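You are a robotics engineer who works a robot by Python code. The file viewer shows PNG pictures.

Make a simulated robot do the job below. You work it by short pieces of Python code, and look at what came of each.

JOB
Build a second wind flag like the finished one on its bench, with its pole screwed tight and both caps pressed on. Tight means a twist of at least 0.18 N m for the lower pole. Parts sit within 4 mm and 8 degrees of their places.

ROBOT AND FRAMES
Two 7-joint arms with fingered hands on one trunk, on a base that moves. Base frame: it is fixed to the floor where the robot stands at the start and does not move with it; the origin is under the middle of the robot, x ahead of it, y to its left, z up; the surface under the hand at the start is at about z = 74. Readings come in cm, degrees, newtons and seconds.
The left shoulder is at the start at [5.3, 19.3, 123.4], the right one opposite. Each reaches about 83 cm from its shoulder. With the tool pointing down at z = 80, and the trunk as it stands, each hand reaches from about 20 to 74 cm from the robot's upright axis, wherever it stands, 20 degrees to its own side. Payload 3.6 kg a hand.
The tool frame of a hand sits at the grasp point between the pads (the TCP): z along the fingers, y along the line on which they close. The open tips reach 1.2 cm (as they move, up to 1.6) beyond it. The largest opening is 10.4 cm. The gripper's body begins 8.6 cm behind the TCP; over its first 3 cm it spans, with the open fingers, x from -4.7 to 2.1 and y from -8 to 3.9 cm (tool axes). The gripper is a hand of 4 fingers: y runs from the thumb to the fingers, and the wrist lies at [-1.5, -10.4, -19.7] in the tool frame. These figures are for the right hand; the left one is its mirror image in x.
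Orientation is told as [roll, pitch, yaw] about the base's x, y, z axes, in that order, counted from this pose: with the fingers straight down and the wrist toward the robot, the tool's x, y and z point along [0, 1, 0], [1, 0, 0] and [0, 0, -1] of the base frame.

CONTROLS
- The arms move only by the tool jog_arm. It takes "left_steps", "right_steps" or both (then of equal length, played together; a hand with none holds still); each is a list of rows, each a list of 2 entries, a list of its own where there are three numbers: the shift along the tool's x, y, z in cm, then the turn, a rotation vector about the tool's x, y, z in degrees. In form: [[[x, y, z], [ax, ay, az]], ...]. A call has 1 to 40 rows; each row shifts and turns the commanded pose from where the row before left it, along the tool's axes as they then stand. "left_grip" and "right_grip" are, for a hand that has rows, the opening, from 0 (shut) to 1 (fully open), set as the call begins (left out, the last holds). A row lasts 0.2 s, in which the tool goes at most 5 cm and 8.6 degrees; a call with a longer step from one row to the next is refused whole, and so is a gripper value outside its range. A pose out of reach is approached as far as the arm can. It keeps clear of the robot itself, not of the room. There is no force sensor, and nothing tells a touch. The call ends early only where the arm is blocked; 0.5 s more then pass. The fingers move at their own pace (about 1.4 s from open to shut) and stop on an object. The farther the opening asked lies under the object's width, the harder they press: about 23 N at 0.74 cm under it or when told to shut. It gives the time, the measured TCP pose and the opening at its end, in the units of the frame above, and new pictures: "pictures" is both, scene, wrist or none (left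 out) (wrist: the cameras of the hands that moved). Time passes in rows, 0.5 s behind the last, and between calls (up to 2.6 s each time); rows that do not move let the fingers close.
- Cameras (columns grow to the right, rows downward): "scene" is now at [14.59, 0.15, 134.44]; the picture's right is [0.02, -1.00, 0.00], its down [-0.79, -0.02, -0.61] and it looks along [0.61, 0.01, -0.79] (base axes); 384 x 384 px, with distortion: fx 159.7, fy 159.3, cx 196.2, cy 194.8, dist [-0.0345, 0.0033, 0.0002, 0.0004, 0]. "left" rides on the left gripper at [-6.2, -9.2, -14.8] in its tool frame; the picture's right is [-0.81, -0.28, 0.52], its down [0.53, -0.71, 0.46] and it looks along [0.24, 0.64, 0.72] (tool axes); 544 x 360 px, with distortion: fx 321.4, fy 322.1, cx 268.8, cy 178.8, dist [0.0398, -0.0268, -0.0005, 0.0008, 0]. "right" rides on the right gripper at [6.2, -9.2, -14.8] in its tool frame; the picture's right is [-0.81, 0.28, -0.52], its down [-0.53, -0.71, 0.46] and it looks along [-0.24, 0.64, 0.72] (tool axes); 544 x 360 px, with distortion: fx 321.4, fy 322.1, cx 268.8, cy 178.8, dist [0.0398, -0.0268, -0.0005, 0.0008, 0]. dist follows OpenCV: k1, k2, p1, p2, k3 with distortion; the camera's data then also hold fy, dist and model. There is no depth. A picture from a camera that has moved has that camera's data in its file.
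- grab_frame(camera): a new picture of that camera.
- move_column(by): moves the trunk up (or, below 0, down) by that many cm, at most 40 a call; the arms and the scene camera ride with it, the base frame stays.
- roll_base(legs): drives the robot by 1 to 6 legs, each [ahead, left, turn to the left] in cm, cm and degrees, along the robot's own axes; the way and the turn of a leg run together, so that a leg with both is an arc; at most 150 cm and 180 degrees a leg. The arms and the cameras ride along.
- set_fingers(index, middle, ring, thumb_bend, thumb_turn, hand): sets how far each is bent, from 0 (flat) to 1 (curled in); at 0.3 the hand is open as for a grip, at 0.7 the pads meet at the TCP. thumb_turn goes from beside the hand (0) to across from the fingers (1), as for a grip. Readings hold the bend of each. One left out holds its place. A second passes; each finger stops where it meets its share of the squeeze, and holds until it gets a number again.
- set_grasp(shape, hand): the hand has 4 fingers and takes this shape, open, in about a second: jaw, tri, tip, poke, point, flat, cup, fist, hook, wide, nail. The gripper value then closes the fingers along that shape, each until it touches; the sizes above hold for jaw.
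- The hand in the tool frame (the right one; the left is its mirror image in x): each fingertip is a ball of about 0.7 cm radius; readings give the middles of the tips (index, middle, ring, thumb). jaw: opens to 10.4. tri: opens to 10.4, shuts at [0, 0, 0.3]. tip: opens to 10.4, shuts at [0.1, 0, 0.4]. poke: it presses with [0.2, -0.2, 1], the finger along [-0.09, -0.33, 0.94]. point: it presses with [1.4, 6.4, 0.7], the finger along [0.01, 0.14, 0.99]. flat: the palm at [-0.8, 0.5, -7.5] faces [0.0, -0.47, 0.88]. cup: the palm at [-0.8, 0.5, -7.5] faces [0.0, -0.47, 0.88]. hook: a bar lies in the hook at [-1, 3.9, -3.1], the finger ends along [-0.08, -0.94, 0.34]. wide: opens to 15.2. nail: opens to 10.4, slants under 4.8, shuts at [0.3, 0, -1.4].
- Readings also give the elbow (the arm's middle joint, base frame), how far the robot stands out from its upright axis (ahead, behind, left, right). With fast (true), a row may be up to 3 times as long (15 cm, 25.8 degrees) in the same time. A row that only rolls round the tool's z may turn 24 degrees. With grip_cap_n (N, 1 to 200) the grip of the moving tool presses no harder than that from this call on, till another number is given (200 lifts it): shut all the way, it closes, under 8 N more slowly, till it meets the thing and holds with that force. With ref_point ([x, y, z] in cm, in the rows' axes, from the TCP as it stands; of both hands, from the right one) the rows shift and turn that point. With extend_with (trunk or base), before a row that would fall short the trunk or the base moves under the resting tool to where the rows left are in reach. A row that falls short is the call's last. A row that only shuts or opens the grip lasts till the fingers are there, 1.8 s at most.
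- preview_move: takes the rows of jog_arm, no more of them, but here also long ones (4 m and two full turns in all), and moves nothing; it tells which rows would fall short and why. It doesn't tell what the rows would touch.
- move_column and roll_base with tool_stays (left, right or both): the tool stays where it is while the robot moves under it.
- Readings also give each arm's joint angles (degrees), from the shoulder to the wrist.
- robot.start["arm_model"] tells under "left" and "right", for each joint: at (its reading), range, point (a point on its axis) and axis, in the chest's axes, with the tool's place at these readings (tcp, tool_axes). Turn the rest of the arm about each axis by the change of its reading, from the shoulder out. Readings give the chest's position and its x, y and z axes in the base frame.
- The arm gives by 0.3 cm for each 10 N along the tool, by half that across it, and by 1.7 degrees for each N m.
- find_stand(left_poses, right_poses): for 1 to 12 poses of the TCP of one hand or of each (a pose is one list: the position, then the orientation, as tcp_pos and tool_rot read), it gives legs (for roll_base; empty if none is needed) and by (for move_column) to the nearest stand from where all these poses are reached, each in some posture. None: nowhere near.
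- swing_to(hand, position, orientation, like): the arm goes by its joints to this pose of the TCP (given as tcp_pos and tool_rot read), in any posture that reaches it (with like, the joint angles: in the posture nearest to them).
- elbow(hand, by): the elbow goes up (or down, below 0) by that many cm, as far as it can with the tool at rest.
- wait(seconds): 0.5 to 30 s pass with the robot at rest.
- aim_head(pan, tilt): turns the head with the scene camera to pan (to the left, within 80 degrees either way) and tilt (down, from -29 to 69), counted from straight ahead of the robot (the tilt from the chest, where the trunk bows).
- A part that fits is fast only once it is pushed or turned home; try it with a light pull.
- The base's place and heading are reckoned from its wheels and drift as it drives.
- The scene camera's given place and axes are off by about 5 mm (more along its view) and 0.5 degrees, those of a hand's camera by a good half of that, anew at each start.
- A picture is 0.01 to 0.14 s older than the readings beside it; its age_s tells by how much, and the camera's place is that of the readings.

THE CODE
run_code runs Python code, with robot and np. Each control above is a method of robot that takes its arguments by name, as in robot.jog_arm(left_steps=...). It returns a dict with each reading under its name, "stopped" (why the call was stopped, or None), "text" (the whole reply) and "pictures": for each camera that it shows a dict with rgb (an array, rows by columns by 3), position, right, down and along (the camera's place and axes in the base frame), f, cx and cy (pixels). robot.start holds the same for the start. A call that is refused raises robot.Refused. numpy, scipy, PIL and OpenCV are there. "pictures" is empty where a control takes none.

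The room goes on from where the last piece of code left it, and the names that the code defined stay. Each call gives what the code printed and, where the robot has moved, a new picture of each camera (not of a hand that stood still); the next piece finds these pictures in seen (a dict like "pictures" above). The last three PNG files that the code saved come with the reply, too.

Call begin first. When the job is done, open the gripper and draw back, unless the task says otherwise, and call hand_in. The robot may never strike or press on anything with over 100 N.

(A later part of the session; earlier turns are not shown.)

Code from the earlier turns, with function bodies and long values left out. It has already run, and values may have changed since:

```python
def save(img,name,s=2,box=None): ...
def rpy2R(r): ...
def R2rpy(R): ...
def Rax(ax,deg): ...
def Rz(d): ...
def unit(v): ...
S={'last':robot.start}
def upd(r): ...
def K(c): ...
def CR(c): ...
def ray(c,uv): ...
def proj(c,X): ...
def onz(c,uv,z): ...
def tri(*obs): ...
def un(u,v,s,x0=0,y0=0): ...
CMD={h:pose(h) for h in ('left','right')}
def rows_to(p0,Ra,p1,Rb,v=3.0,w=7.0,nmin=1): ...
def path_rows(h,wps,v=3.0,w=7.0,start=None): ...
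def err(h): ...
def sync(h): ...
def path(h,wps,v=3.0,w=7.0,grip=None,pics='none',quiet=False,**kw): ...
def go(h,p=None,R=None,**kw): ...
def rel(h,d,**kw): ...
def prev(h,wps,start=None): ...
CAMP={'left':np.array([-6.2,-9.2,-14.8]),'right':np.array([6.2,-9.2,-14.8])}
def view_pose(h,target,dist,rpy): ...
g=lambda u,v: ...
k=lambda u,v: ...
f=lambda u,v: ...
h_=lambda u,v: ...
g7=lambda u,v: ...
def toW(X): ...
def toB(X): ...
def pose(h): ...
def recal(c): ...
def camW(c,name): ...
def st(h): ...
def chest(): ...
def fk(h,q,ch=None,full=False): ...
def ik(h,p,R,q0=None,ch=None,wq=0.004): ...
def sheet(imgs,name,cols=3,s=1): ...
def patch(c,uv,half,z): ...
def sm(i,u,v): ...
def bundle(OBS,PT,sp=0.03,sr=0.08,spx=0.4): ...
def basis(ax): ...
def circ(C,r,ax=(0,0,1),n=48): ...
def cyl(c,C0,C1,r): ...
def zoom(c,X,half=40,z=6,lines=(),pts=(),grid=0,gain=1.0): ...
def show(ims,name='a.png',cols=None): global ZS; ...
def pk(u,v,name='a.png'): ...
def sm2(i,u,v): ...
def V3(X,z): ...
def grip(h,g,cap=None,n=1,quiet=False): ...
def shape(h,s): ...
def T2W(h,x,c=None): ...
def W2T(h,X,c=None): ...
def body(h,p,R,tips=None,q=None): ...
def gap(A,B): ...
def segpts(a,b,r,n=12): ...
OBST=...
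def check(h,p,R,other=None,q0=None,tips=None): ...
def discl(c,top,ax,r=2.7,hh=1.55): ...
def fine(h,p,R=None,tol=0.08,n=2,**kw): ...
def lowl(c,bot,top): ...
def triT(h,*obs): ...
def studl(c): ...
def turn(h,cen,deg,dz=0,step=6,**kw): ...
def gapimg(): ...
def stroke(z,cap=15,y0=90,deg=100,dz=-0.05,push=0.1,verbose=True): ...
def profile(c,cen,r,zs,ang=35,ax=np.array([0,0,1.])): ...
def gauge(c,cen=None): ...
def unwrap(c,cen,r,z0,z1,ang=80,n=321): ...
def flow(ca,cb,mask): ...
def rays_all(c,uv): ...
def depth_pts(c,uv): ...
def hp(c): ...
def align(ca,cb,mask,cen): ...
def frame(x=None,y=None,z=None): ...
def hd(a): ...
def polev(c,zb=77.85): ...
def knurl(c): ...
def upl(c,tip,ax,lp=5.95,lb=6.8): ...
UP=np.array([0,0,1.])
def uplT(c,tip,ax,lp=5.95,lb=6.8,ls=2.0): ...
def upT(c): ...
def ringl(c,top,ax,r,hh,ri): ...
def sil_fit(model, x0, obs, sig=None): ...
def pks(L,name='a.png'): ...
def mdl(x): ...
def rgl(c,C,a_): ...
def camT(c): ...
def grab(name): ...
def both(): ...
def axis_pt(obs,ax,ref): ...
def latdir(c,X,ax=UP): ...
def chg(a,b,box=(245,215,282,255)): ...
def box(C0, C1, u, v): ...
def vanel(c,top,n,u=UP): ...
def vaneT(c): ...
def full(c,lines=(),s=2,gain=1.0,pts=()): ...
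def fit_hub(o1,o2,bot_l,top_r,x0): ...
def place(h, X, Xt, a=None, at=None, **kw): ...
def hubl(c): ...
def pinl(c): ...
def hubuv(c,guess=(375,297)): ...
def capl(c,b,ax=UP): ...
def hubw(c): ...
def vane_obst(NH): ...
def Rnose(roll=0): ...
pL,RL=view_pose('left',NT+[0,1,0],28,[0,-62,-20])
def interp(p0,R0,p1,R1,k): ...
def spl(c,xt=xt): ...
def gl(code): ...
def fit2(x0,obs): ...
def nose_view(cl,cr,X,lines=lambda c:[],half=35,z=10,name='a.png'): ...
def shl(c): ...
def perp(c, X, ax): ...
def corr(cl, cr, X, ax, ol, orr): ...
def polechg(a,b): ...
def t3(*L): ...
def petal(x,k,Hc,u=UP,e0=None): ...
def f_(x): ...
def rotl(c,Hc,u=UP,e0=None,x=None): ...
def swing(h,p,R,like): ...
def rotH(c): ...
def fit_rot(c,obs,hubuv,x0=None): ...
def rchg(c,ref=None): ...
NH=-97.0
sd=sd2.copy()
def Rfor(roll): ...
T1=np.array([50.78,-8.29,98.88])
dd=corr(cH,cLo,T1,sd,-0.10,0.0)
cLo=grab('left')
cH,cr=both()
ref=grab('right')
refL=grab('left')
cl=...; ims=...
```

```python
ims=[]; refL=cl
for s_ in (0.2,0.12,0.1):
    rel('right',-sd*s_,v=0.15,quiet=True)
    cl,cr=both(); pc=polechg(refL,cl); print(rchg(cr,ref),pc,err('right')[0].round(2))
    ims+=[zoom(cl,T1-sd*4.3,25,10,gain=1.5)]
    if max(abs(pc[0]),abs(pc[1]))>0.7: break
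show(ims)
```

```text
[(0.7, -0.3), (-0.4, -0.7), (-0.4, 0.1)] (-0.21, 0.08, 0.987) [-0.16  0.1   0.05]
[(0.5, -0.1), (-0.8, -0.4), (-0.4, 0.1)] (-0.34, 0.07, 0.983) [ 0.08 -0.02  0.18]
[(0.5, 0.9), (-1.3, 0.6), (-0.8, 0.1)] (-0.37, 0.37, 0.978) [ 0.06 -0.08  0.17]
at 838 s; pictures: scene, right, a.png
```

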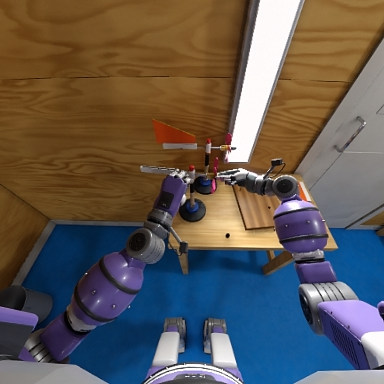

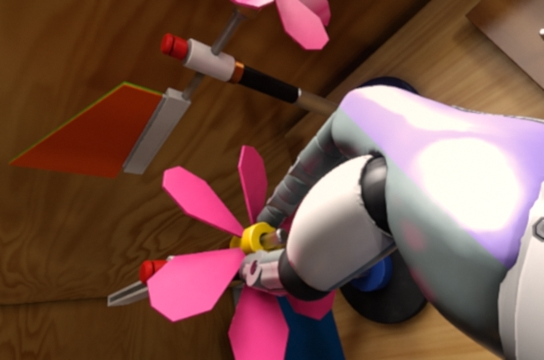

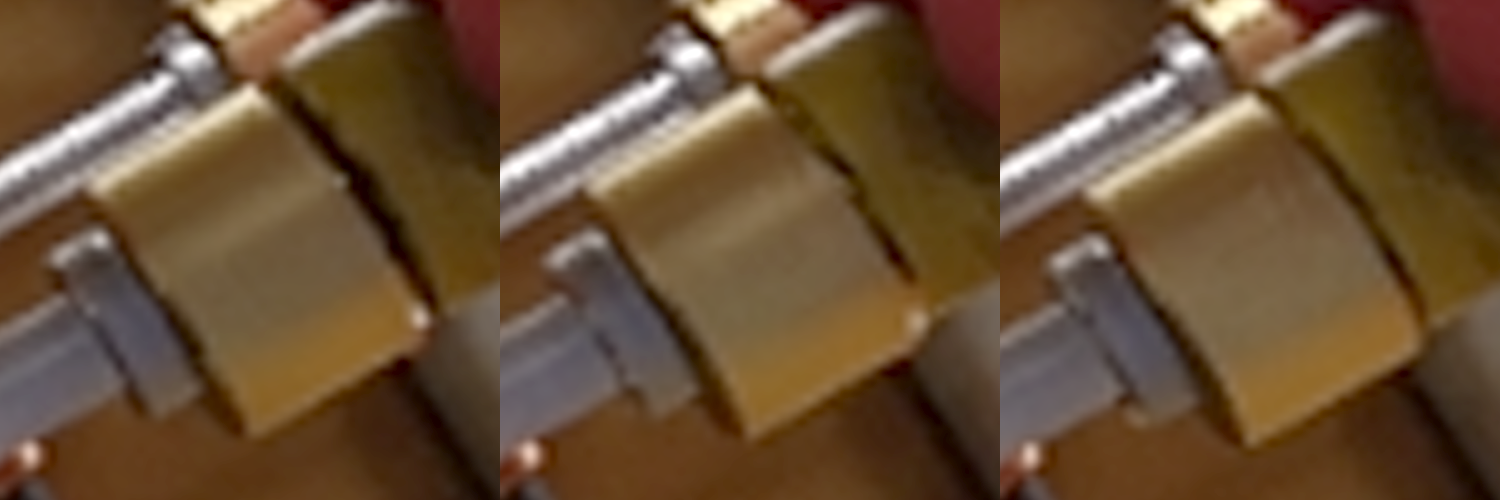

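```python
grip('right',0.3,n=3)
rel('right',sd*1.5,v=0.4,quiet=True)
rel('right',sd*9,v=1.5)
cl,cr=both()
show([zoom(c,T1-sd*2.5,60,6,gain=1.4) for c in (cl,cr)])
```

```text
grip 0.3 w 3.22 tips [[-0.06, 2.14, 0.37], [-0.85, -0.41, -4.8], [-2.52, -0.74, -5.64], [-0.01, -2.24, 0.26]] bend [0.58, 0.93, 0.95, 0.58, 1.0]
r t 843.3 p [ 50.2  -17.39  98.95] rpy [84.  30.4 -5. ] w 3.05 err [-0.07 -0.01  0.19] [0.1 0.3 0.2] J [ 25  26   4  88  84 -66  46]
at 843 s; pictures: scene, right, a.png
```

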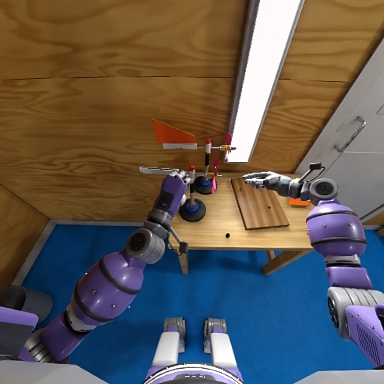

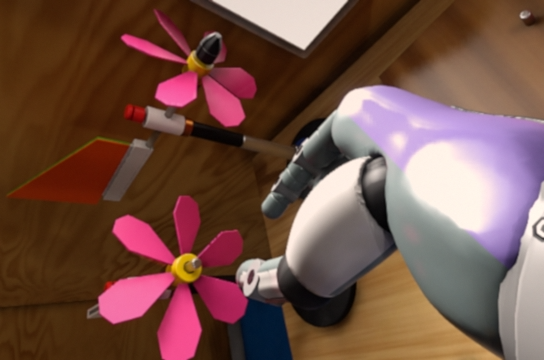

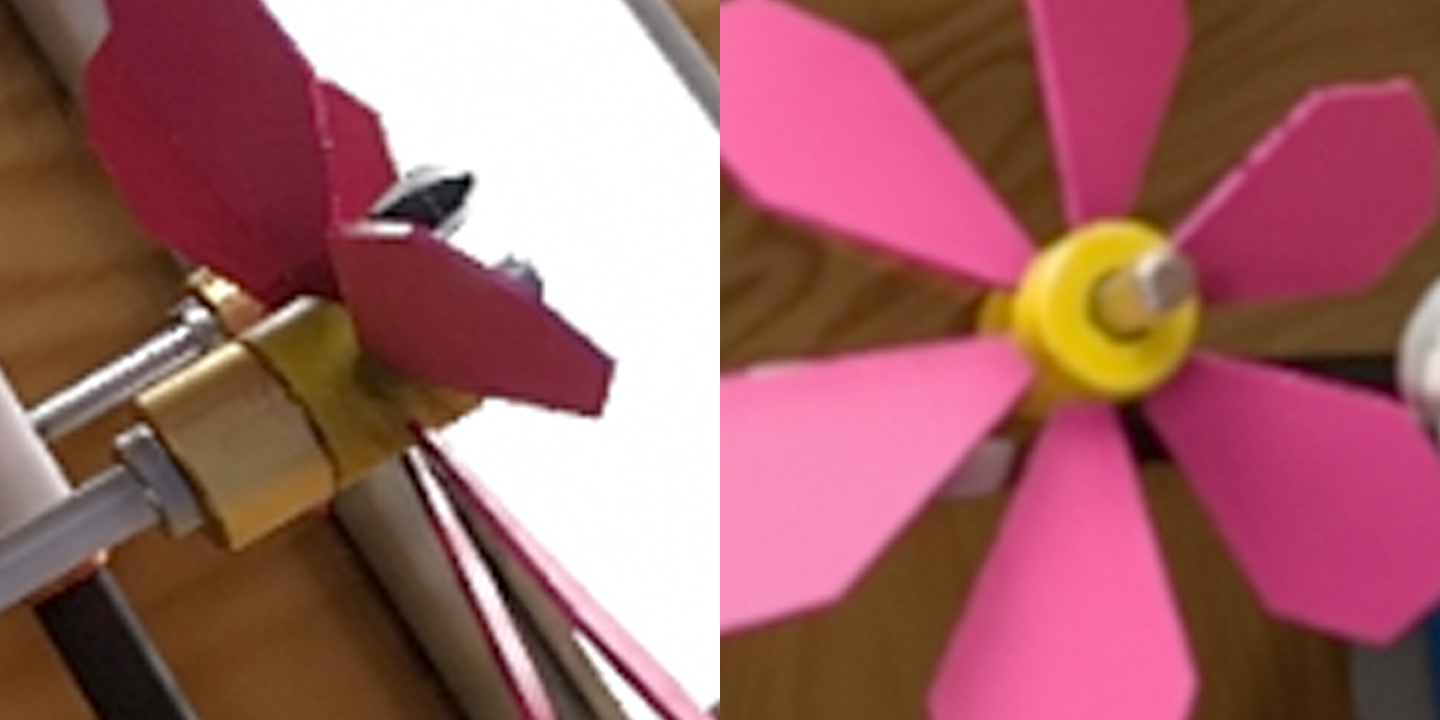

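```python
cNose=(cl,cr)
NC=np.array([39.8,-12.9,75.2])
VP=[]
for rpy,d_ in (([0,0,25],25),([0,-20,40],24)):
    p,R=view_pose('right',NC,d_,rpy); print(rpy); check('right',p,R,q0=[21,28,-43,109,10,-59,25]); VP.append((p,R))
p_,R_=CMD['right']; q=None
pm=np.array([43,-23,92.])
for p,R in interp(p_,R_,pm,VP[0][1],4)+interp(pm,VP[0][1],*VP[0],2): q=check('right',p,R,q0=q)
```

```text
[0, 0, 25]
r [ 40.55 -21.71  82.09] q [ 21  51 -36 107  36 -46  15] e0.00 other18.2 table6.8 {'model': np.float64(20.2), 'wall': np.float64(29.5), 'base': np.float64(19.8), 'vane': np.float64(14.6), 'pole': np.float64(21.9)}
[0, -20, 40]
r [ 41.66 -22.06  79.99] q [  6  33  -7  93  78 -39 -59] e0.02 other25.7 table4.0 {'model': np.float64(22.5), 'wall': np.float64(29.4), 'base': np.float64(19.0), 'vane': np.float64(17.7), 'pole': np.float64(22.6)}
r [ 48.45 -18.78  97.07] q [ 27  32  -1  90  79 -69  32] e0.00 other19.4 table20.4 {'model': np.float64(12.1), 'wall': np.float64(22.2), 'base': np.float64(25.4), 'vane': np.float64(8.7), 'pole': np.float64(18.8)}
r [ 46.64 -20.19  95.38] q [ 27  37  -6  97  71 -70  21] e0.00 other21.6 table19.9 {'model': np.float64(13.6), 'wall': np.float64(23.4), 'base': np.float64(25.1), 'vane': np.float64(10.5), 'pole': np.float64(20.2)}
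r [ 44.82 -21.59  93.69] q [ 26  42 -11 106  60 -69  13] e0.00 other23.0 table18.4 {'model': np.float64(15.2), 'wall': np.float64(25.2), 'base': np.float64(25.0), 'vane': np.float64(12.0), 'pole': np.float64(21.7)}
r [ 43. -23.  92.] q [ 22  46 -17 115  45 -66   6] e0.00 other19.9 table16.7 {'model': np.float64(17.3), 'wall': np.float64(27.1), 'base': np.float64(25.1), 'vane': np.float64(12.6), 'pole': np.float64(22.4)}
r [ 41.77 -22.35  87.05] q [ 17  44 -19 112  40 -60   4] e0.00 other18.5 table11.8 {'model': np.float64(18.4), 'wall': np.float64(28.2), 'base': np.float64(22.0), 'vane': np.float64(13.0), 'pole': np.float64(22.1)}
r [ 40.55 -21.71  82.09] q [ 13  41 -21 107  36 -53   2] e0.00 other18.2 table6.8 {'model': np.float64(20.2), 'wall': np.float64(29.5), 'base': np.float64(19.8), 'vane': np.float64(14.6), 'pole': np.float64(21.9)}
at 843 s; pictures: none, as the robot has not moved
```

```python
def flag_obst(NH,tip):
    n_=hd(NH); c_=np.array(tip)-n_*2.7; s_=np.cross(UP,n_)
    OBST['rotor']=np.array([np.r_[c_+r*(np.cos(a)*s_+np.sin(a)*UP),1.2] for r in (2,4,5.8) for a in np.linspace(0,2*np.pi,18,endpoint=False)])
print(OBST['vane'][:3]); flag_obst(NH,T1)
path('right',[(pm,VP[0][1]),VP[0]],v=2.5,w=7); CV=[grab('right')]
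go('right',VP[1][0]+[0,0,1],VP[1][1],v=2,w=6); CV.append(grab('right'))
show([zoom(c,NC,30,12,gain=2.0) for c in CV])
```

```text
[[53.97 21.13 98.7   1.2 ]
 [53.9  20.38 98.7   1.2 ]
 [53.83 19.62 98.7   1.2 ]]
r t 847.8 p [ 40.5  -21.65  82.05] rpy [-0.1 -0.1 25.1] w 3.05 err [-0.04  0.06 -0.04] [-0.  -0.1  0.1] J [ 13  41 -20 107  36 -53   2]
r t 849.3 p [ 41.65 -22.16  81.16] rpy [  0.1 -20.1  40. ] w 3.05 err [-0.01 -0.1   0.17] [ 0.1 -0.   0. ] J [ 13  51 -30  95  90 -20 -52]
at 849 s; pictures: scene, right, a.png
```

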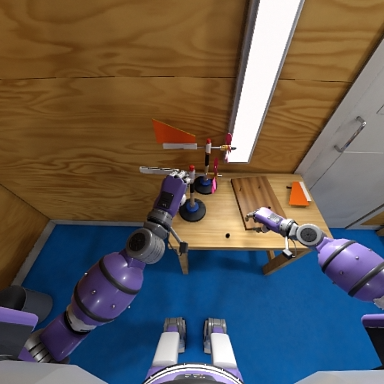

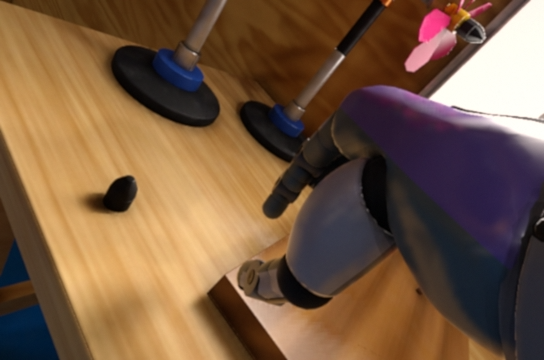

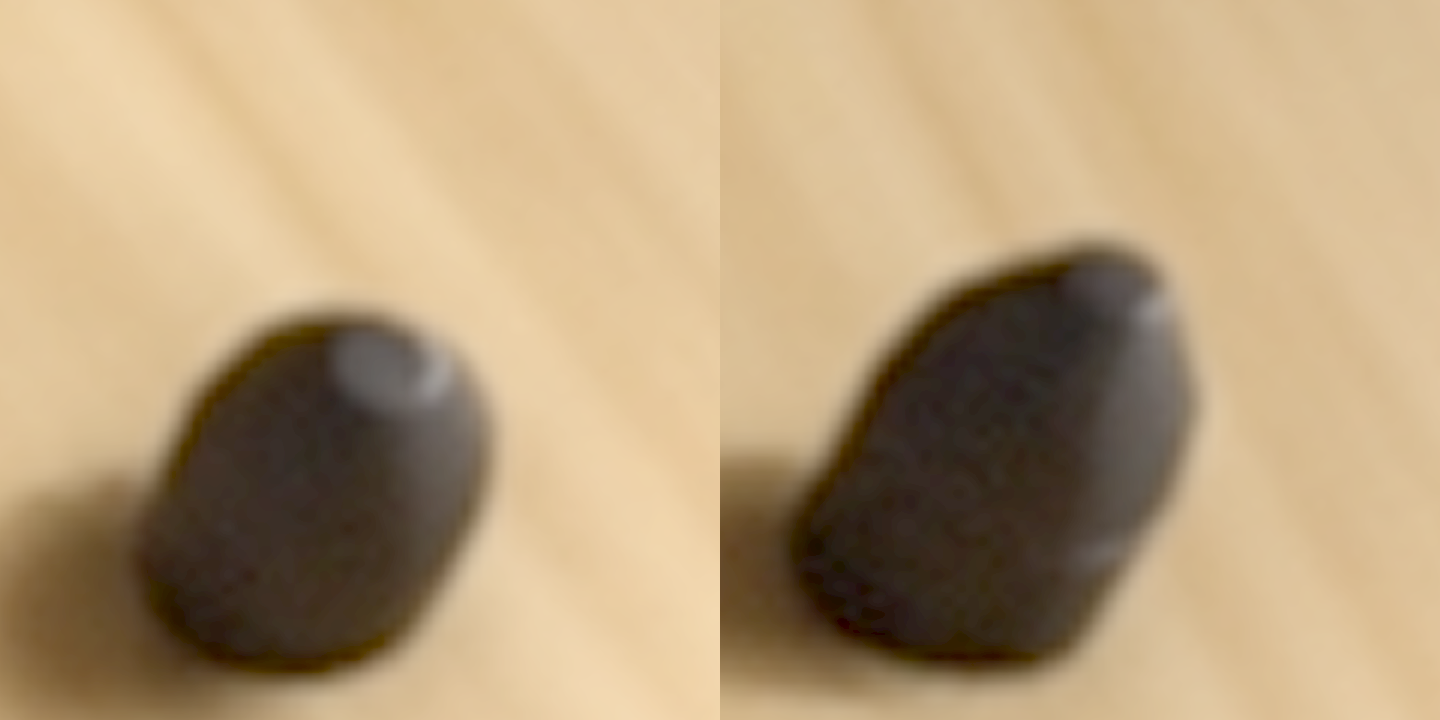

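```python
top,res=tri(pk(390,370),pk(1112,287)); print(top,res)
O1=pks([(350,308),(280,325),(210,380),(165,465),(135,540),(150,610),(210,662),(290,678),(370,660),(425,610),(470,530),(494,440),(480,380),(440,330)])
O2=pks([(1110,240),(1040,255),(960,285),(895,345),(840,435),(790,530),(805,600),(880,652),(970,668),(1060,660),(1110,600),(1170,505),(1198,410),(1185,335),(1162,265)])
def ncap(x,b=None,u=UP):
    b=np.array([x[0],x[1],x[2]]) if b is None else b
    return np.vstack([circ(b,x[3],u),circ(b+u*x[4],x[3],u),circ(b+u*x[5],x[6],u),circ(b+u*x[7],x[8],u)])
x0=np.array([top[0],top[1],74,0.9,1.3,2.0,0.75,2.9,0.3])
xs,rms=sil_fit(ncap,x0,[O1,O2],sig=np.array([1,1,.2,.3,.5,.5,.3,.5,.2])); print(xs.round(2),rms)
NCX=xs
def ncl(c,b,u=UP): x=NCX; return cyl(c,b,b+u*x[4],x[3])+[circ(b+u*x[5],x[6],u),circ(b+u*x[7],x[8],u),circ(b,.38,u)]
show([zoom(c,NC,30,12,gain=2.0,lines=ncl(c,xs[:3])) for c in CV])
```

```text
[ 39.16 -13.5   76.57] [0.02 0.02]
[ 39.15 -13.48  74.19   0.84   1.15   1.82   0.71   2.53   0.22] 0.31669009998791897
at 849 s; pictures: a.png
```

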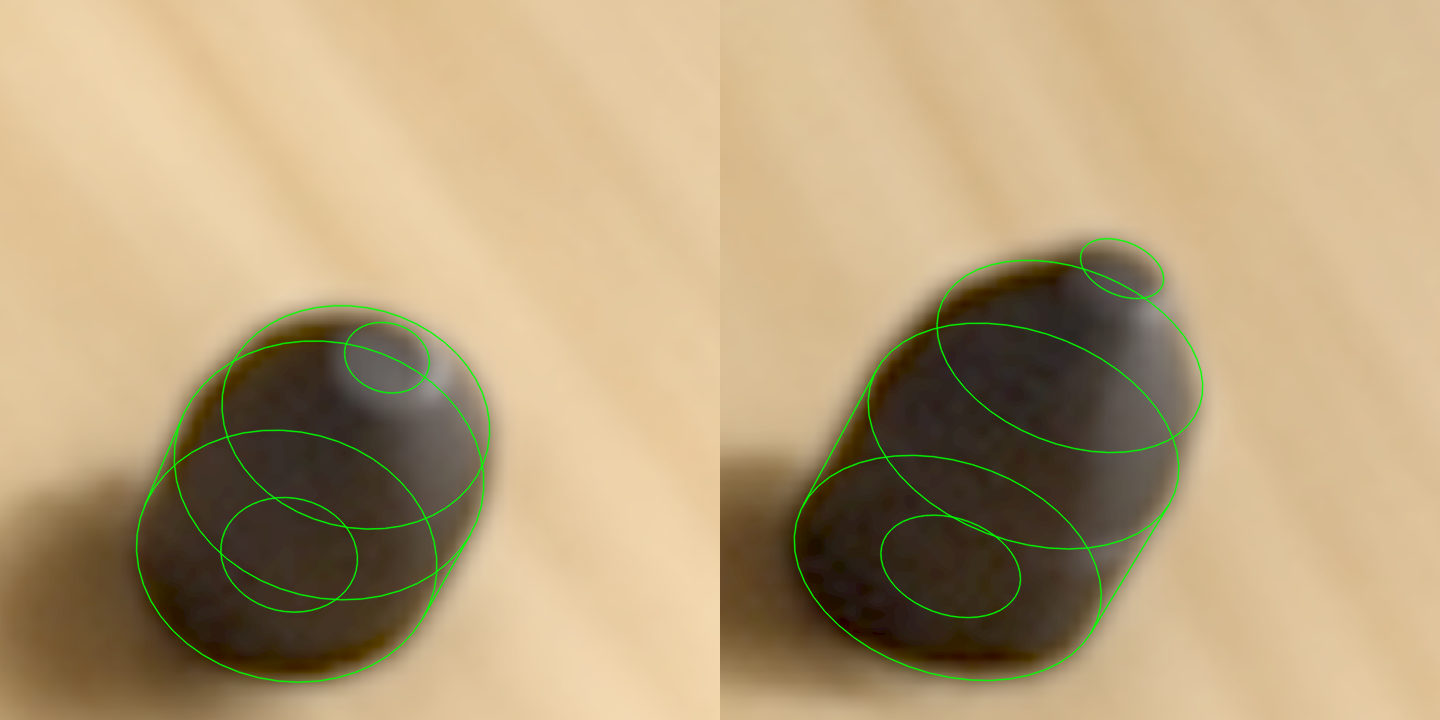

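```python
NC=np.array([39.15,-13.49,74.1])
go('right',[39.5,-17,83],[0,0,25],v=2,w=6,quiet=True)
shape('right','tri'); grip('right',0.42,n=2)
check('right',V3(NC,75.5),[0,0,25])
fine('right',V3(NC,78.2),[0,0,25],v=1.2)
c=grab('right')
show([zoom(c,NC+[0,0,1],50,8,gain=1.8,lines=ncl(c,NC))])
```

```text
grip 0.42 w 4.36 tips [[0.72, 2.89, 0.45], [-0.91, 2.85, 0.44], [-2.46, -0.76, -5.46], [-0.02, -2.92, 0.23]] bend [0.53, 0.53, 0.95, 0.53, 1.0]
r [ 39.15 -13.49  75.5 ] q [ 14  28 -29  99  20 -49   7] e0.00 other13.4 table0.1 {'model': np.float64(22.1), 'wall': np.float64(31.2), 'base': np.float64(10.5), 'vane': np.float64(15.2), 'pole': np.float64(14.3), 'rotor': np.float64(10.9)}
r t 856.1 p [ 39.28 -13.38  78.24] rpy [-0.1 -0.4 25.1] w 4.36 err [0.14 0.07 0.16] [ 0.1 -0.4  0.1] J [ 13  29 -28 105  20 -53   8]
at 856 s; pictures: scene, right, a.png
```

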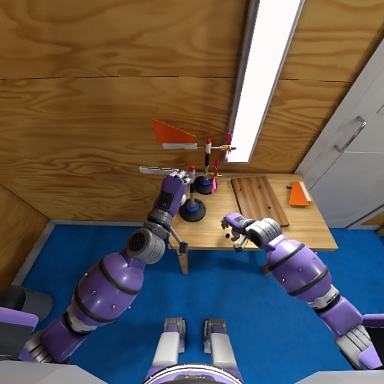

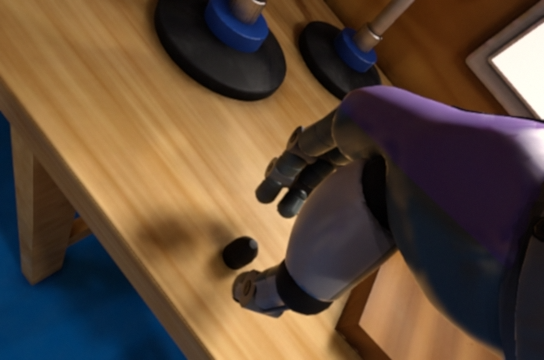

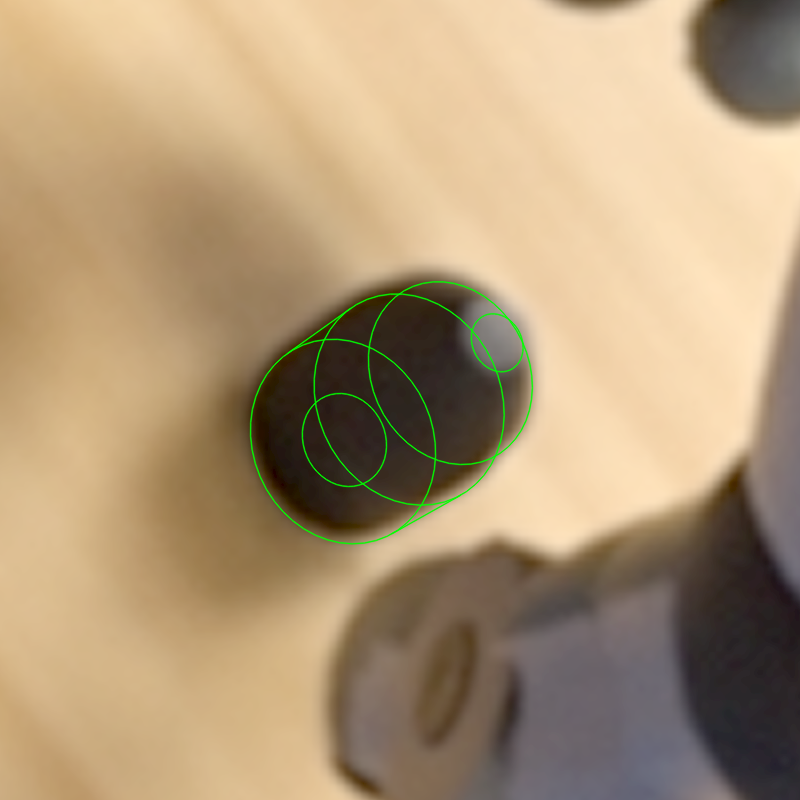

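```python
x=W2T('right',NC,c); print(x)
p,R=pose('right'); d=R@np.array([x[0],x[1]+0.03,0])*0.85; d[2]=-(x[2]-1.5)
rel('right',d,v=0.6)
c0=grab('right')
grip('right',0,cap=6,n=3)
c1=grab('right')
rel('right',[0,0,1.2],v=0.4,quiet=True); c2=grab('right')
rel('right',[0,0,2.5],v=1.0); c3=grab('right'); print(S['last']['right_fingertips'])
bT=W2T('right',NC,c1); print(bT)
def ncH(c): p,R=c['tcp']['right']; return ncl(c,p+R@bT,-R[:,2])
show([zoom(cc,(262,236),40,9,gain=1.8,lines=ncH(cc)) for cc in (c0,c1,c2,c3)],cols=2)
```

```text
[ 0.03 -0.09  4.21]
r t 857.4 p [ 39.22 -13.5   75.39] rpy [-0.1 -0.4 25.1] w 4.36 err [ 0.13 -0.05  0.02] [ 0.1 -0.4  0.1] J [ 13  28 -29  99  20 -48   7]
grip 0 w 1.23 tips [[0.77, 1.23, 0.38], [-0.76, 1.27, 0.3], [-2.48, -0.66, -6.11], [0.07, -1.31, 0.31]] bend [0.66, 0.67, 0.99, 0.65, 1.0]
r t 861.5 p [ 39.01 -13.5   79.03] rpy [ 0.1  0.  25. ] w 1.1 err [-0.08 -0.05 -0.04] [ 0.1  0.  -0. ] J [ 14  30 -28 107  21 -55   9]
[[0.87, 1.18, 0.42], [-0.76, 1.27, 0.3], [-2.51, -0.5, -6.48], [0.07, -1.31, 0.31]]
[ 0.02 -0.12  1.45]
at 862 s; pictures: scene, right, a.png
```

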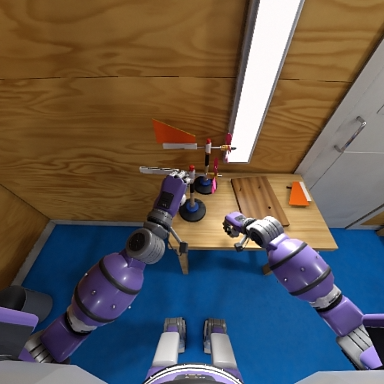

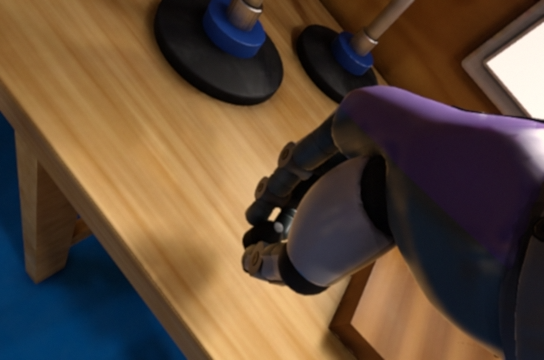

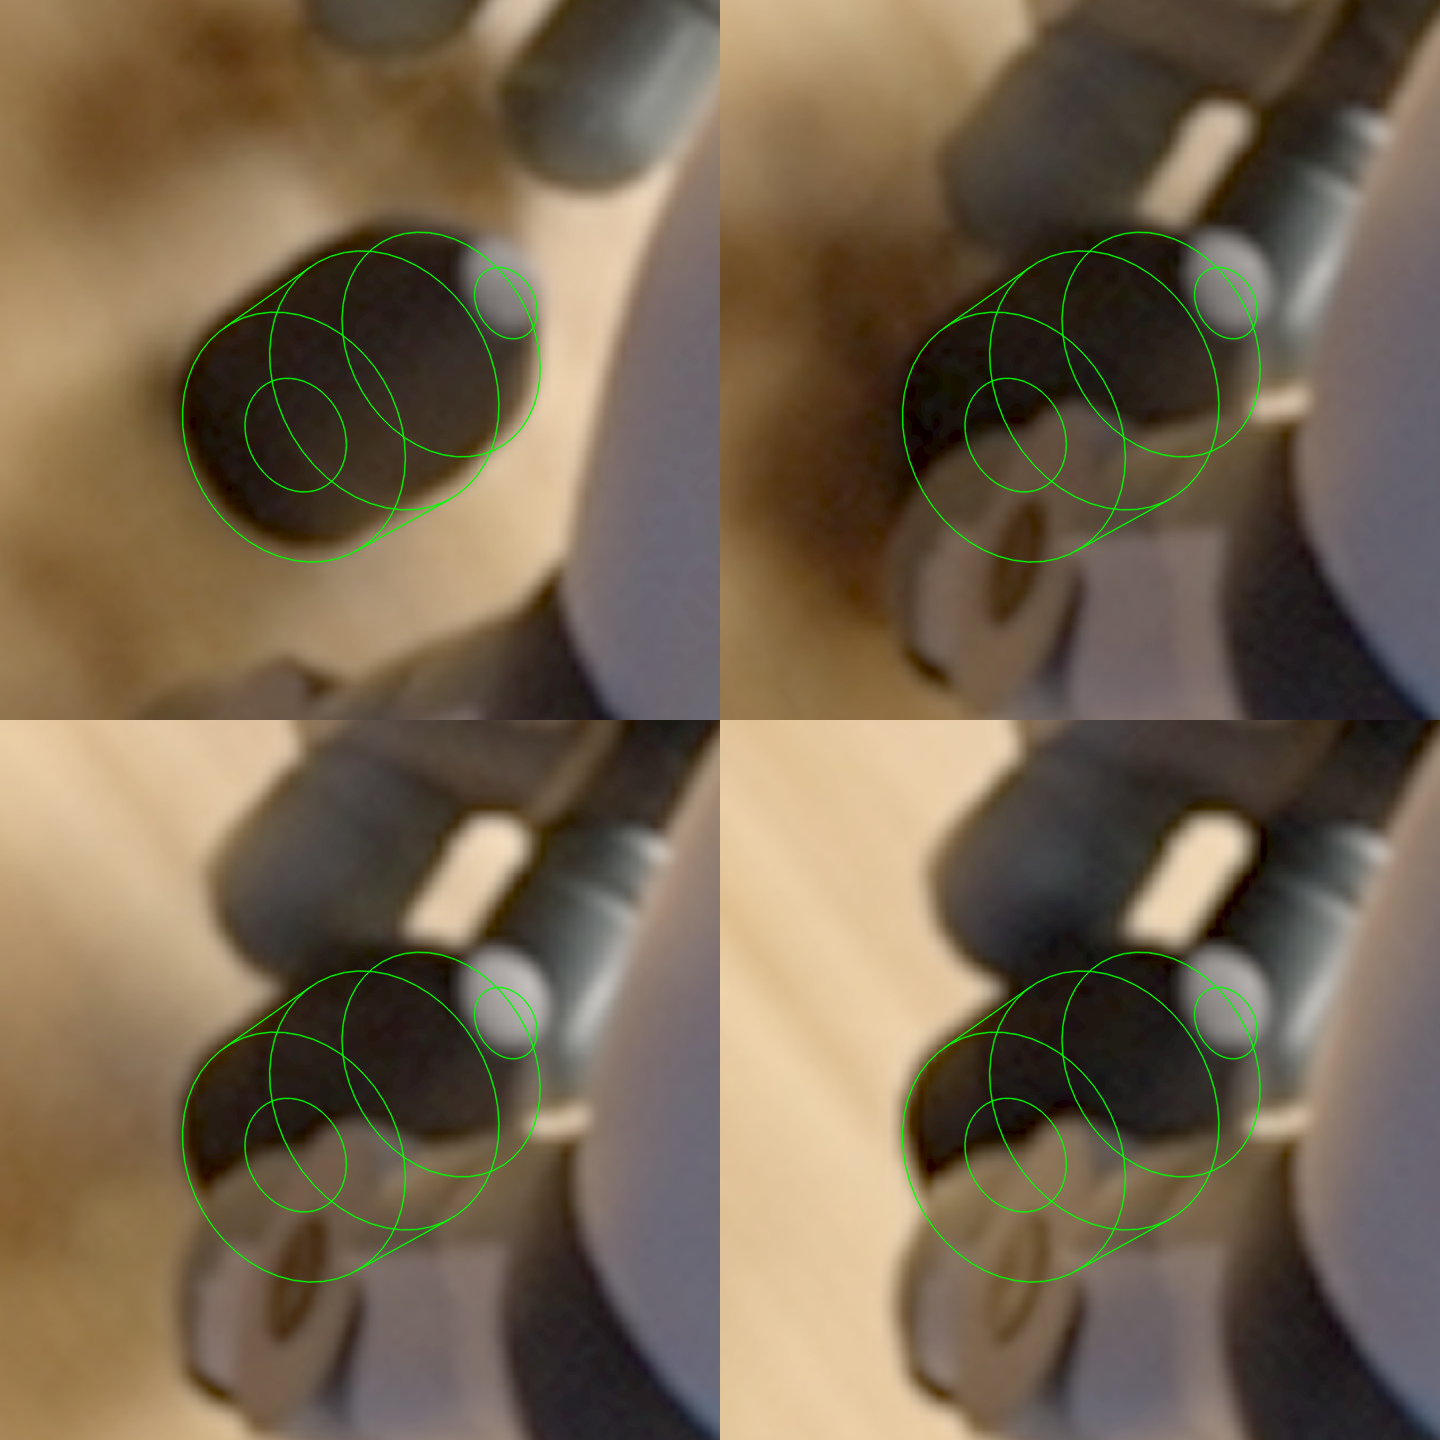

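```python
bT=np.array([0.03,-0.02,1.45])
Rr=Rnose(30); Rr=Rax(np.cross(UP,sd),0.8*0)@Rr
pr=T1+sd*4-Rr@bT
for rpy,d_ in (([0,-62,0],30),([0,-55,5],30),([0,-50,0],29)):
    p,R=view_pose('left',T1+[0,0,0],d_,rpy); print(rpy,(p+R@CAMP['left']-T1).round(1)); check('left',p,R,other=(T1+sd*1,Rr))
p_,R_=CMD['right']; q=None
pm=np.array([41,-19,90.])
for p,R in interp(p_,R_,pm,R_,2)+interp(pm,R_,pr,Rr,5): q=check('right',p,R,q0=q)
```

```text
[0, -62, 0] [-29.9   2.5  -0.8]
l [38.28  0.43 99.3 ] q [ -1  12 -47 117  82  47 -93] e0.00 other11.6 table22.4 {'model': np.float64(25.3), 'wall': np.float64(35.6), 'base': np.float64(23.0), 'vane': np.float64(11.8), 'pole': np.float64(11.5), 'rotor': np.float64(6.0)}
[0, -55, 5] [-29.9  -0.1   2.9]
l [ 37.71  -0.68 100.82] q [  -5    2  -46  121   90   47 -111] e0.00 other9.1 table24.5 {'model': np.float64(25.4), 'wall': np.float64(36.2), 'base': np.float64(24.7), 'vane': np.float64(12.4), 'pole': np.float64(12.2), 'rotor': np.float64(6.1)}
[0, -50, 0] [-28.4   2.4   5.3]
l [ 39.62   0.35 101.71] q [  -1    4  -42  127  112   46 -127] e0.00 other11.0 table25.8 {'model': np.float64(24.3), 'wall': np.float64(34.2), 'base': np.float64(24.3), 'vane': np.float64(10.8), 'pole': np.float64(10.1), 'rotor': np.float64(5.2)}
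r [ 40.04 -16.22  84.53] q [ 16  35 -24 114  28 -62   9] e0.00 other12.4 table9.2 {'model': np.float64(18.5), 'wall': np.float64(29.9), 'base': np.float64(16.8), 'vane': np.float64(10.3), 'pole': np.float64(16.7), 'rotor': np.float64(8.7)}
r [ 41. -19.  90.] q [ 19  41 -19 119  36 -68   9] e0.00 other15.3 table14.7 {'model': np.float64(17.5), 'wall': np.float64(29.0), 'base': np.float64(21.6), 'vane': np.float64(10.3), 'pole': np.float64(18.8), 'rotor': np.float64(10.0)}
r [ 42.83 -17.94  91.78] q [ 21  38 -12 112  51 -69  15] e0.00 other18.9 table16.3 {'model': np.float64(15.7), 'wall': np.float64(27.1), 'base': np.float64(21.7), 'vane': np.float64(9.0), 'pole': np.float64(18.3), 'rotor': np.float64(10.0)}
r [ 44.65 -16.88  93.56] q [ 23  33  -7 105  62 -69  21] e0.00 other18.6 table17.8 {'model': np.float64(13.5), 'wall': np.float64(25.3), 'base': np.float64(22.2), 'vane': np.float64(8.2), 'pole': np.float64(17.1), 'rotor': np.float64(8.7)}
r [ 46.48 -15.82  95.34] q [ 23  29  -2  99  70 -68  29] e0.00 other17.2 table19.4 {'model': np.float64(11.8), 'wall': np.float64(24.0), 'base': np.float64(22.6), 'vane': np.float64(6.4), 'pole': np.float64(15.8), 'rotor': np.float64(7.6)}
r [ 48.31 -14.76  97.12] q [ 23  23   3  95  75 -66  38] e0.00 other15.7 table19.7 {'model': np.float64(10.4), 'wall': np.float64(22.5), 'base': np.float64(23.1), 'vane': np.float64(4.4), 'pole': np.float64(14.6), 'rotor': np.float64(6.6)}
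r [ 50.13 -13.7   98.9 ] q [ 21  17   6  93  78 -62  50] e0.00 other14.5 table20.0 {'model': np.float64(9.0), 'wall': np.float64(21.3), 'base': np.float64(23.5), 'vane': np.float64(3.4), 'pole': np.float64(13.7), 'rotor': np.float64(5.6)}
at 862 s; pictures: none, as the robot has not moved
```

```python
pL2,RL2=view_pose('left',T1,29.5,[0,-60,0])
rel('left',[-4,0,0],v=2,quiet=True)
go('left',pL2,RL2,v=1.5,w=5)
path('right',[(pm,R_),(pr,Rr)],v=2,w=6)
cl,cr=both()
show([zoom(c,T1+sd*2,45,8,gain=1.6) for c in (cl,cr)])
```

```text
l t 864.4 p [38.92  0.45 99.74] rpy [ -0.1 -60.2   0.3] w 0.0 err [0.12 0.06 0.01] [-0.  -0.2  0.2] J [  4  14 -51 118  91  53 -98]
r t 869.7 p [ 49.97 -13.54  98.92] rpy [89.8 30.  -7.2] w 1.13 err [-0.16  0.16  0.02] [-0.2  0.  -0.1] J [ 21  18   5  94  79 -61  50]
at 870 s; pictures: scene, right, left, a.png
```

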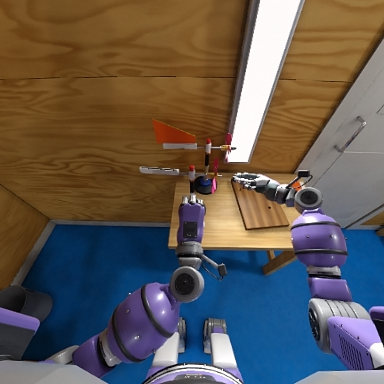

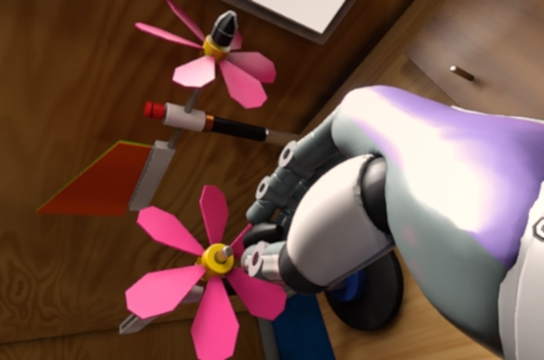

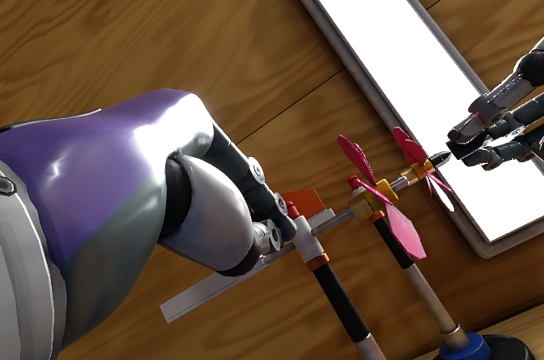

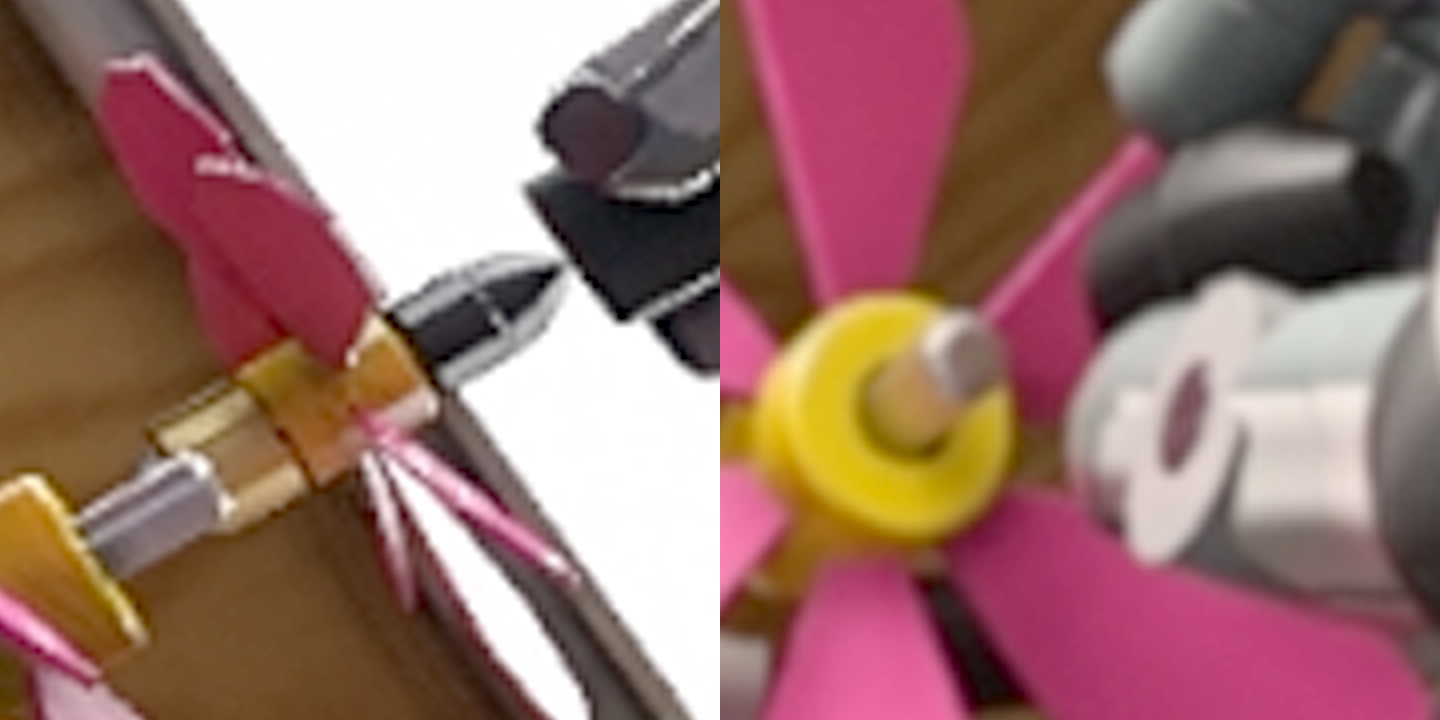

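```python
T1,res=tri(pk(207,483),pk(968,352)); print(T1,res)
B1,res=tri(pk(98,552),pk(910,412)); print(B1,res,np.linalg.norm(T1-B1),unit(T1-B1))
axs=cr['tcp']['right'][1][:,2]
Xf,res=fit2(T2W('right',bT),[(pk(573,256),0*axs),(pk(1380,187),-2.45*axs)]); print(Xf,res,W2T('right',Xf,cr))
show([zoom(c,T1+sd*3,45,8,gain=1.6,lines=ncl(c,Xf,-axs)+cyl(c,T1,T1-sd*1.7,.35)) for c in (cl,cr)],'b.png')
```

```text
[51.44 -8.43 98.74] [0.11 0.11]
[51.45 -7.11 98.69] [0.12 0.12] 1.3152182280865847 [-0.01 -1.    0.04]
[ 50.14 -12.26  98.92] [-1.8 -0.8  1.5 -0.2] [-0.08 -0.07  1.27]
at 870 s; pictures: b.png
```

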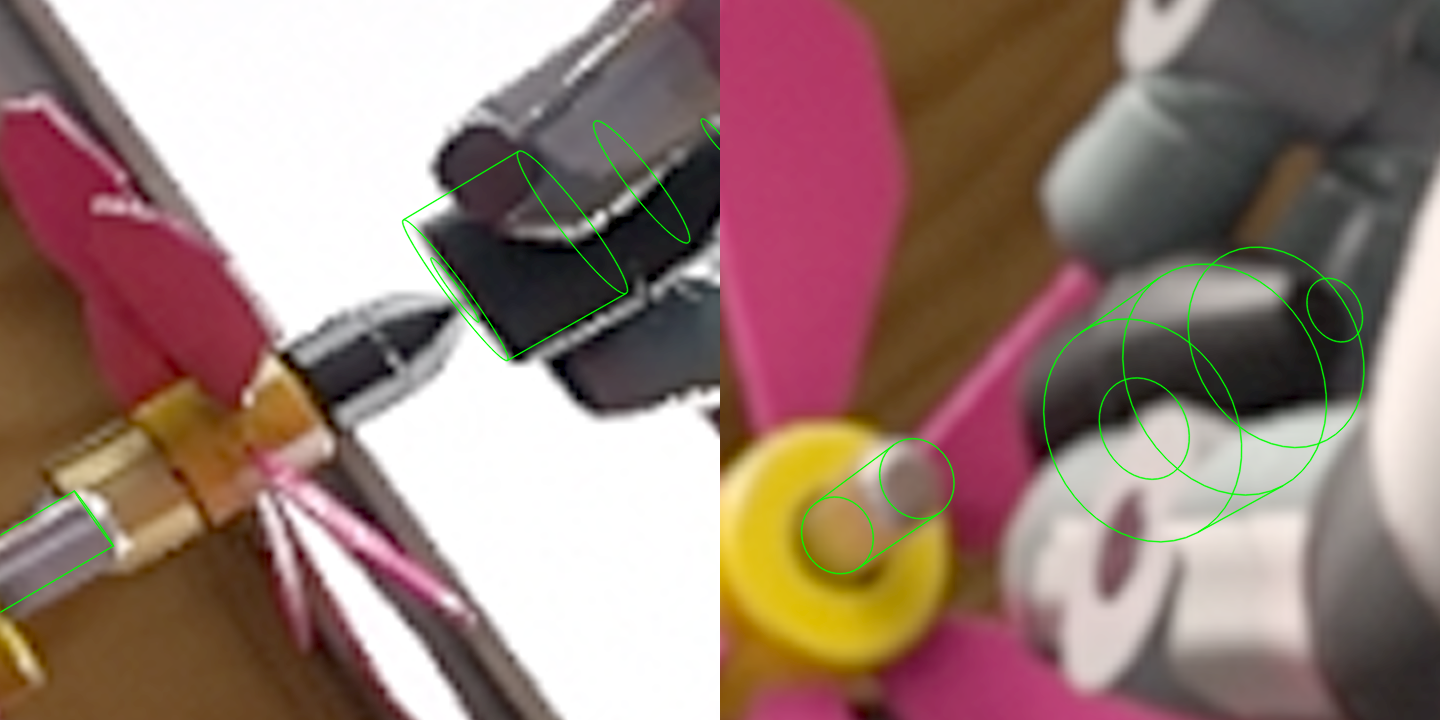

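```python
NH=-94.3; sd=unit(hd(NH)+UP*0.01)
place('right',Xf,T1+sd*0.75,axs,-sd,v=0.6,w=1.5)
cl,cr=both()
show([zoom(cl,T1+sd*0.3,25,14,gain=1.6),zoom(cr,(250,240),45,8,gain=1.6)[10:710,10:710]])
```

```text
r t 871.3 p [ 51.38 -10.61  98.88] rpy [89.4 29.8 -4.6] w 1.05 err [-0.06  0.01  0.14] [-0.1 -0.2 -0.1] J [ 25  16   1  90  78 -61  50]
at 871 s; pictures: scene, right, a.png
```

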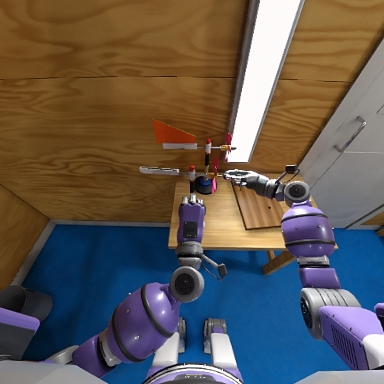

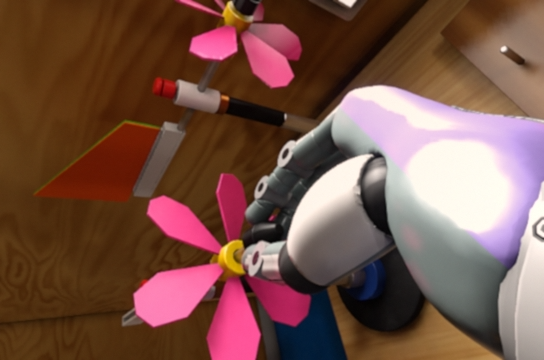

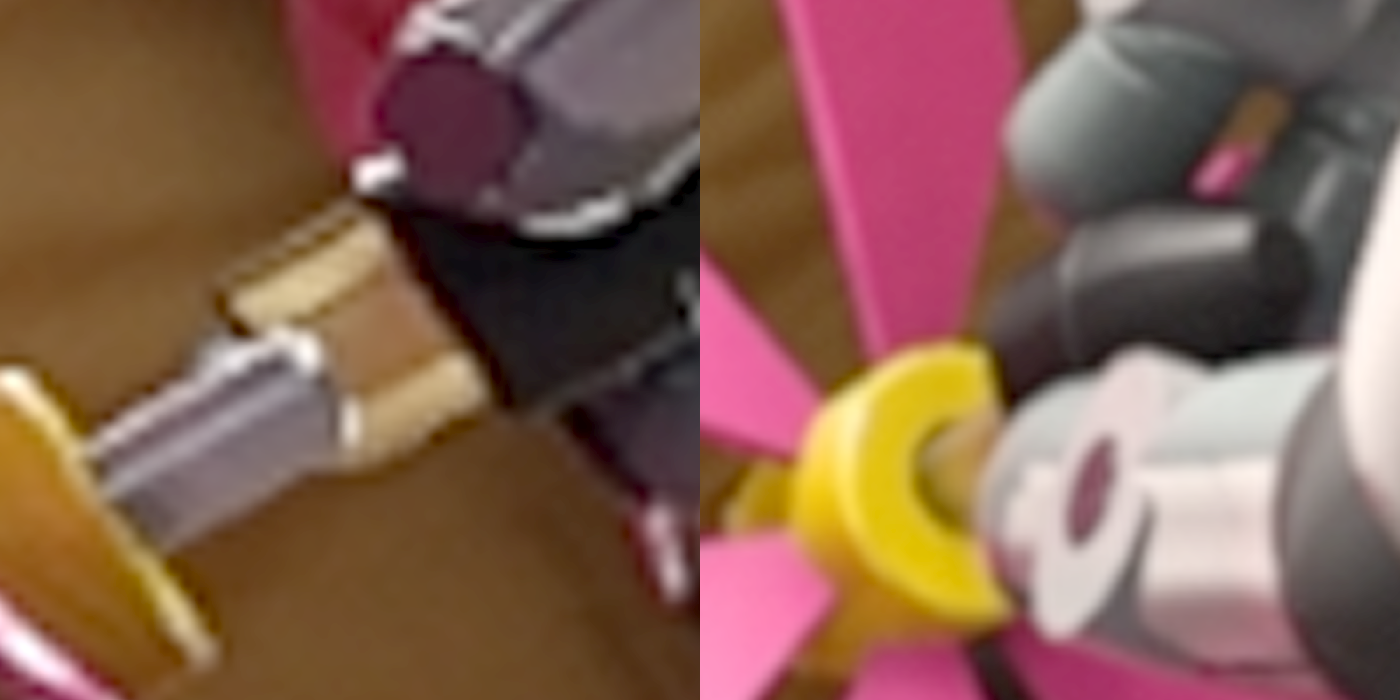

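```python
show([zoom(cr,(250,240),40,12,gain=1.8)])
axs=cr['tcp']['right'][1][:,2]
```

```text
at 871 s; pictures: a.png
```

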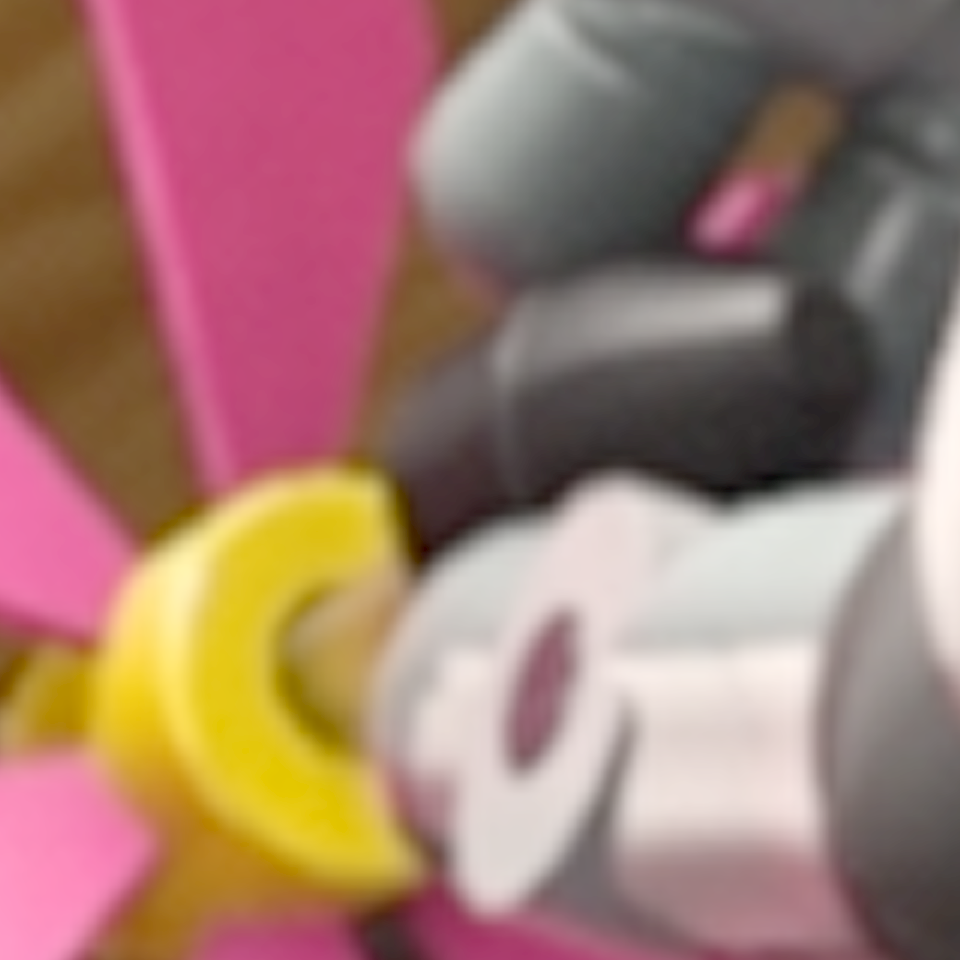

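```python
def edge_off(c,uvs,X,ax,r):
    # offset (cm, picture-up positive) of a cylinder's axis from the line (X,ax), from points on its upper edge
    v=perp(c,X,ax); out=[]
    for uv in uvs:
        o,d=ray(c,uv); n_=unit(np.cross(d,ax)); n_=n_*np.sign(n_@v); out.append(n_@(o-X)-r)
    return np.array(out)
a_=edge_off(cr,[pk(*u)[1] for u in [(315,603),(350,582),(390,556)]],T1,sd,0.35)
b_=edge_off(cr,[pk(*u)[1] for u in [(410,400),(450,362),(490,330)]],T1,sd,0.84)
h_e=edge_off(cr,[pk(*u)[1] for u in [(150,555),(190,522),(225,497)]],T1,sd,1.13)
t_=edge_off(cr,[pk(832,338)[1]],T1,sd,0)
print(a_,b_,h_e,t_)
```

```text
[-0.14 -0.15 -0.15] [-0.04  0.    0.02] [-0.19 -0.17 -0.17] [-0.07]
at 871 s; pictures: none, as the robot has not moved
```

```python
dd=corr(cl,cr,T1,sd,0.146,0.135); print(dd)
rel('right',dd*0.9-sd*0.45,v=0.2)
cl,cr=both(); ref=cr; refL=cl
show([zoom(cl,T1+sd*0.1,20,18,gain=1.8),zoom(cr,(254,240),30,12,gain=1.8)])
```

```text
[[ 0.    0.01  1.  ]
 [ 0.89 -0.06  0.45]
 [-0.07 -1.    0.01]]
[-0.08  0.   -0.15]
r t 872.1 p [ 51.1  -10.1   98.68] rpy [89.6 30.  -4.4] w 1.05 err [-0.3   0.07  0.08] [ 0.1 -0.  -0. ] J [ 25  15   2  90  77 -61  50]
at 872 s; pictures: scene, right, a.png
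```

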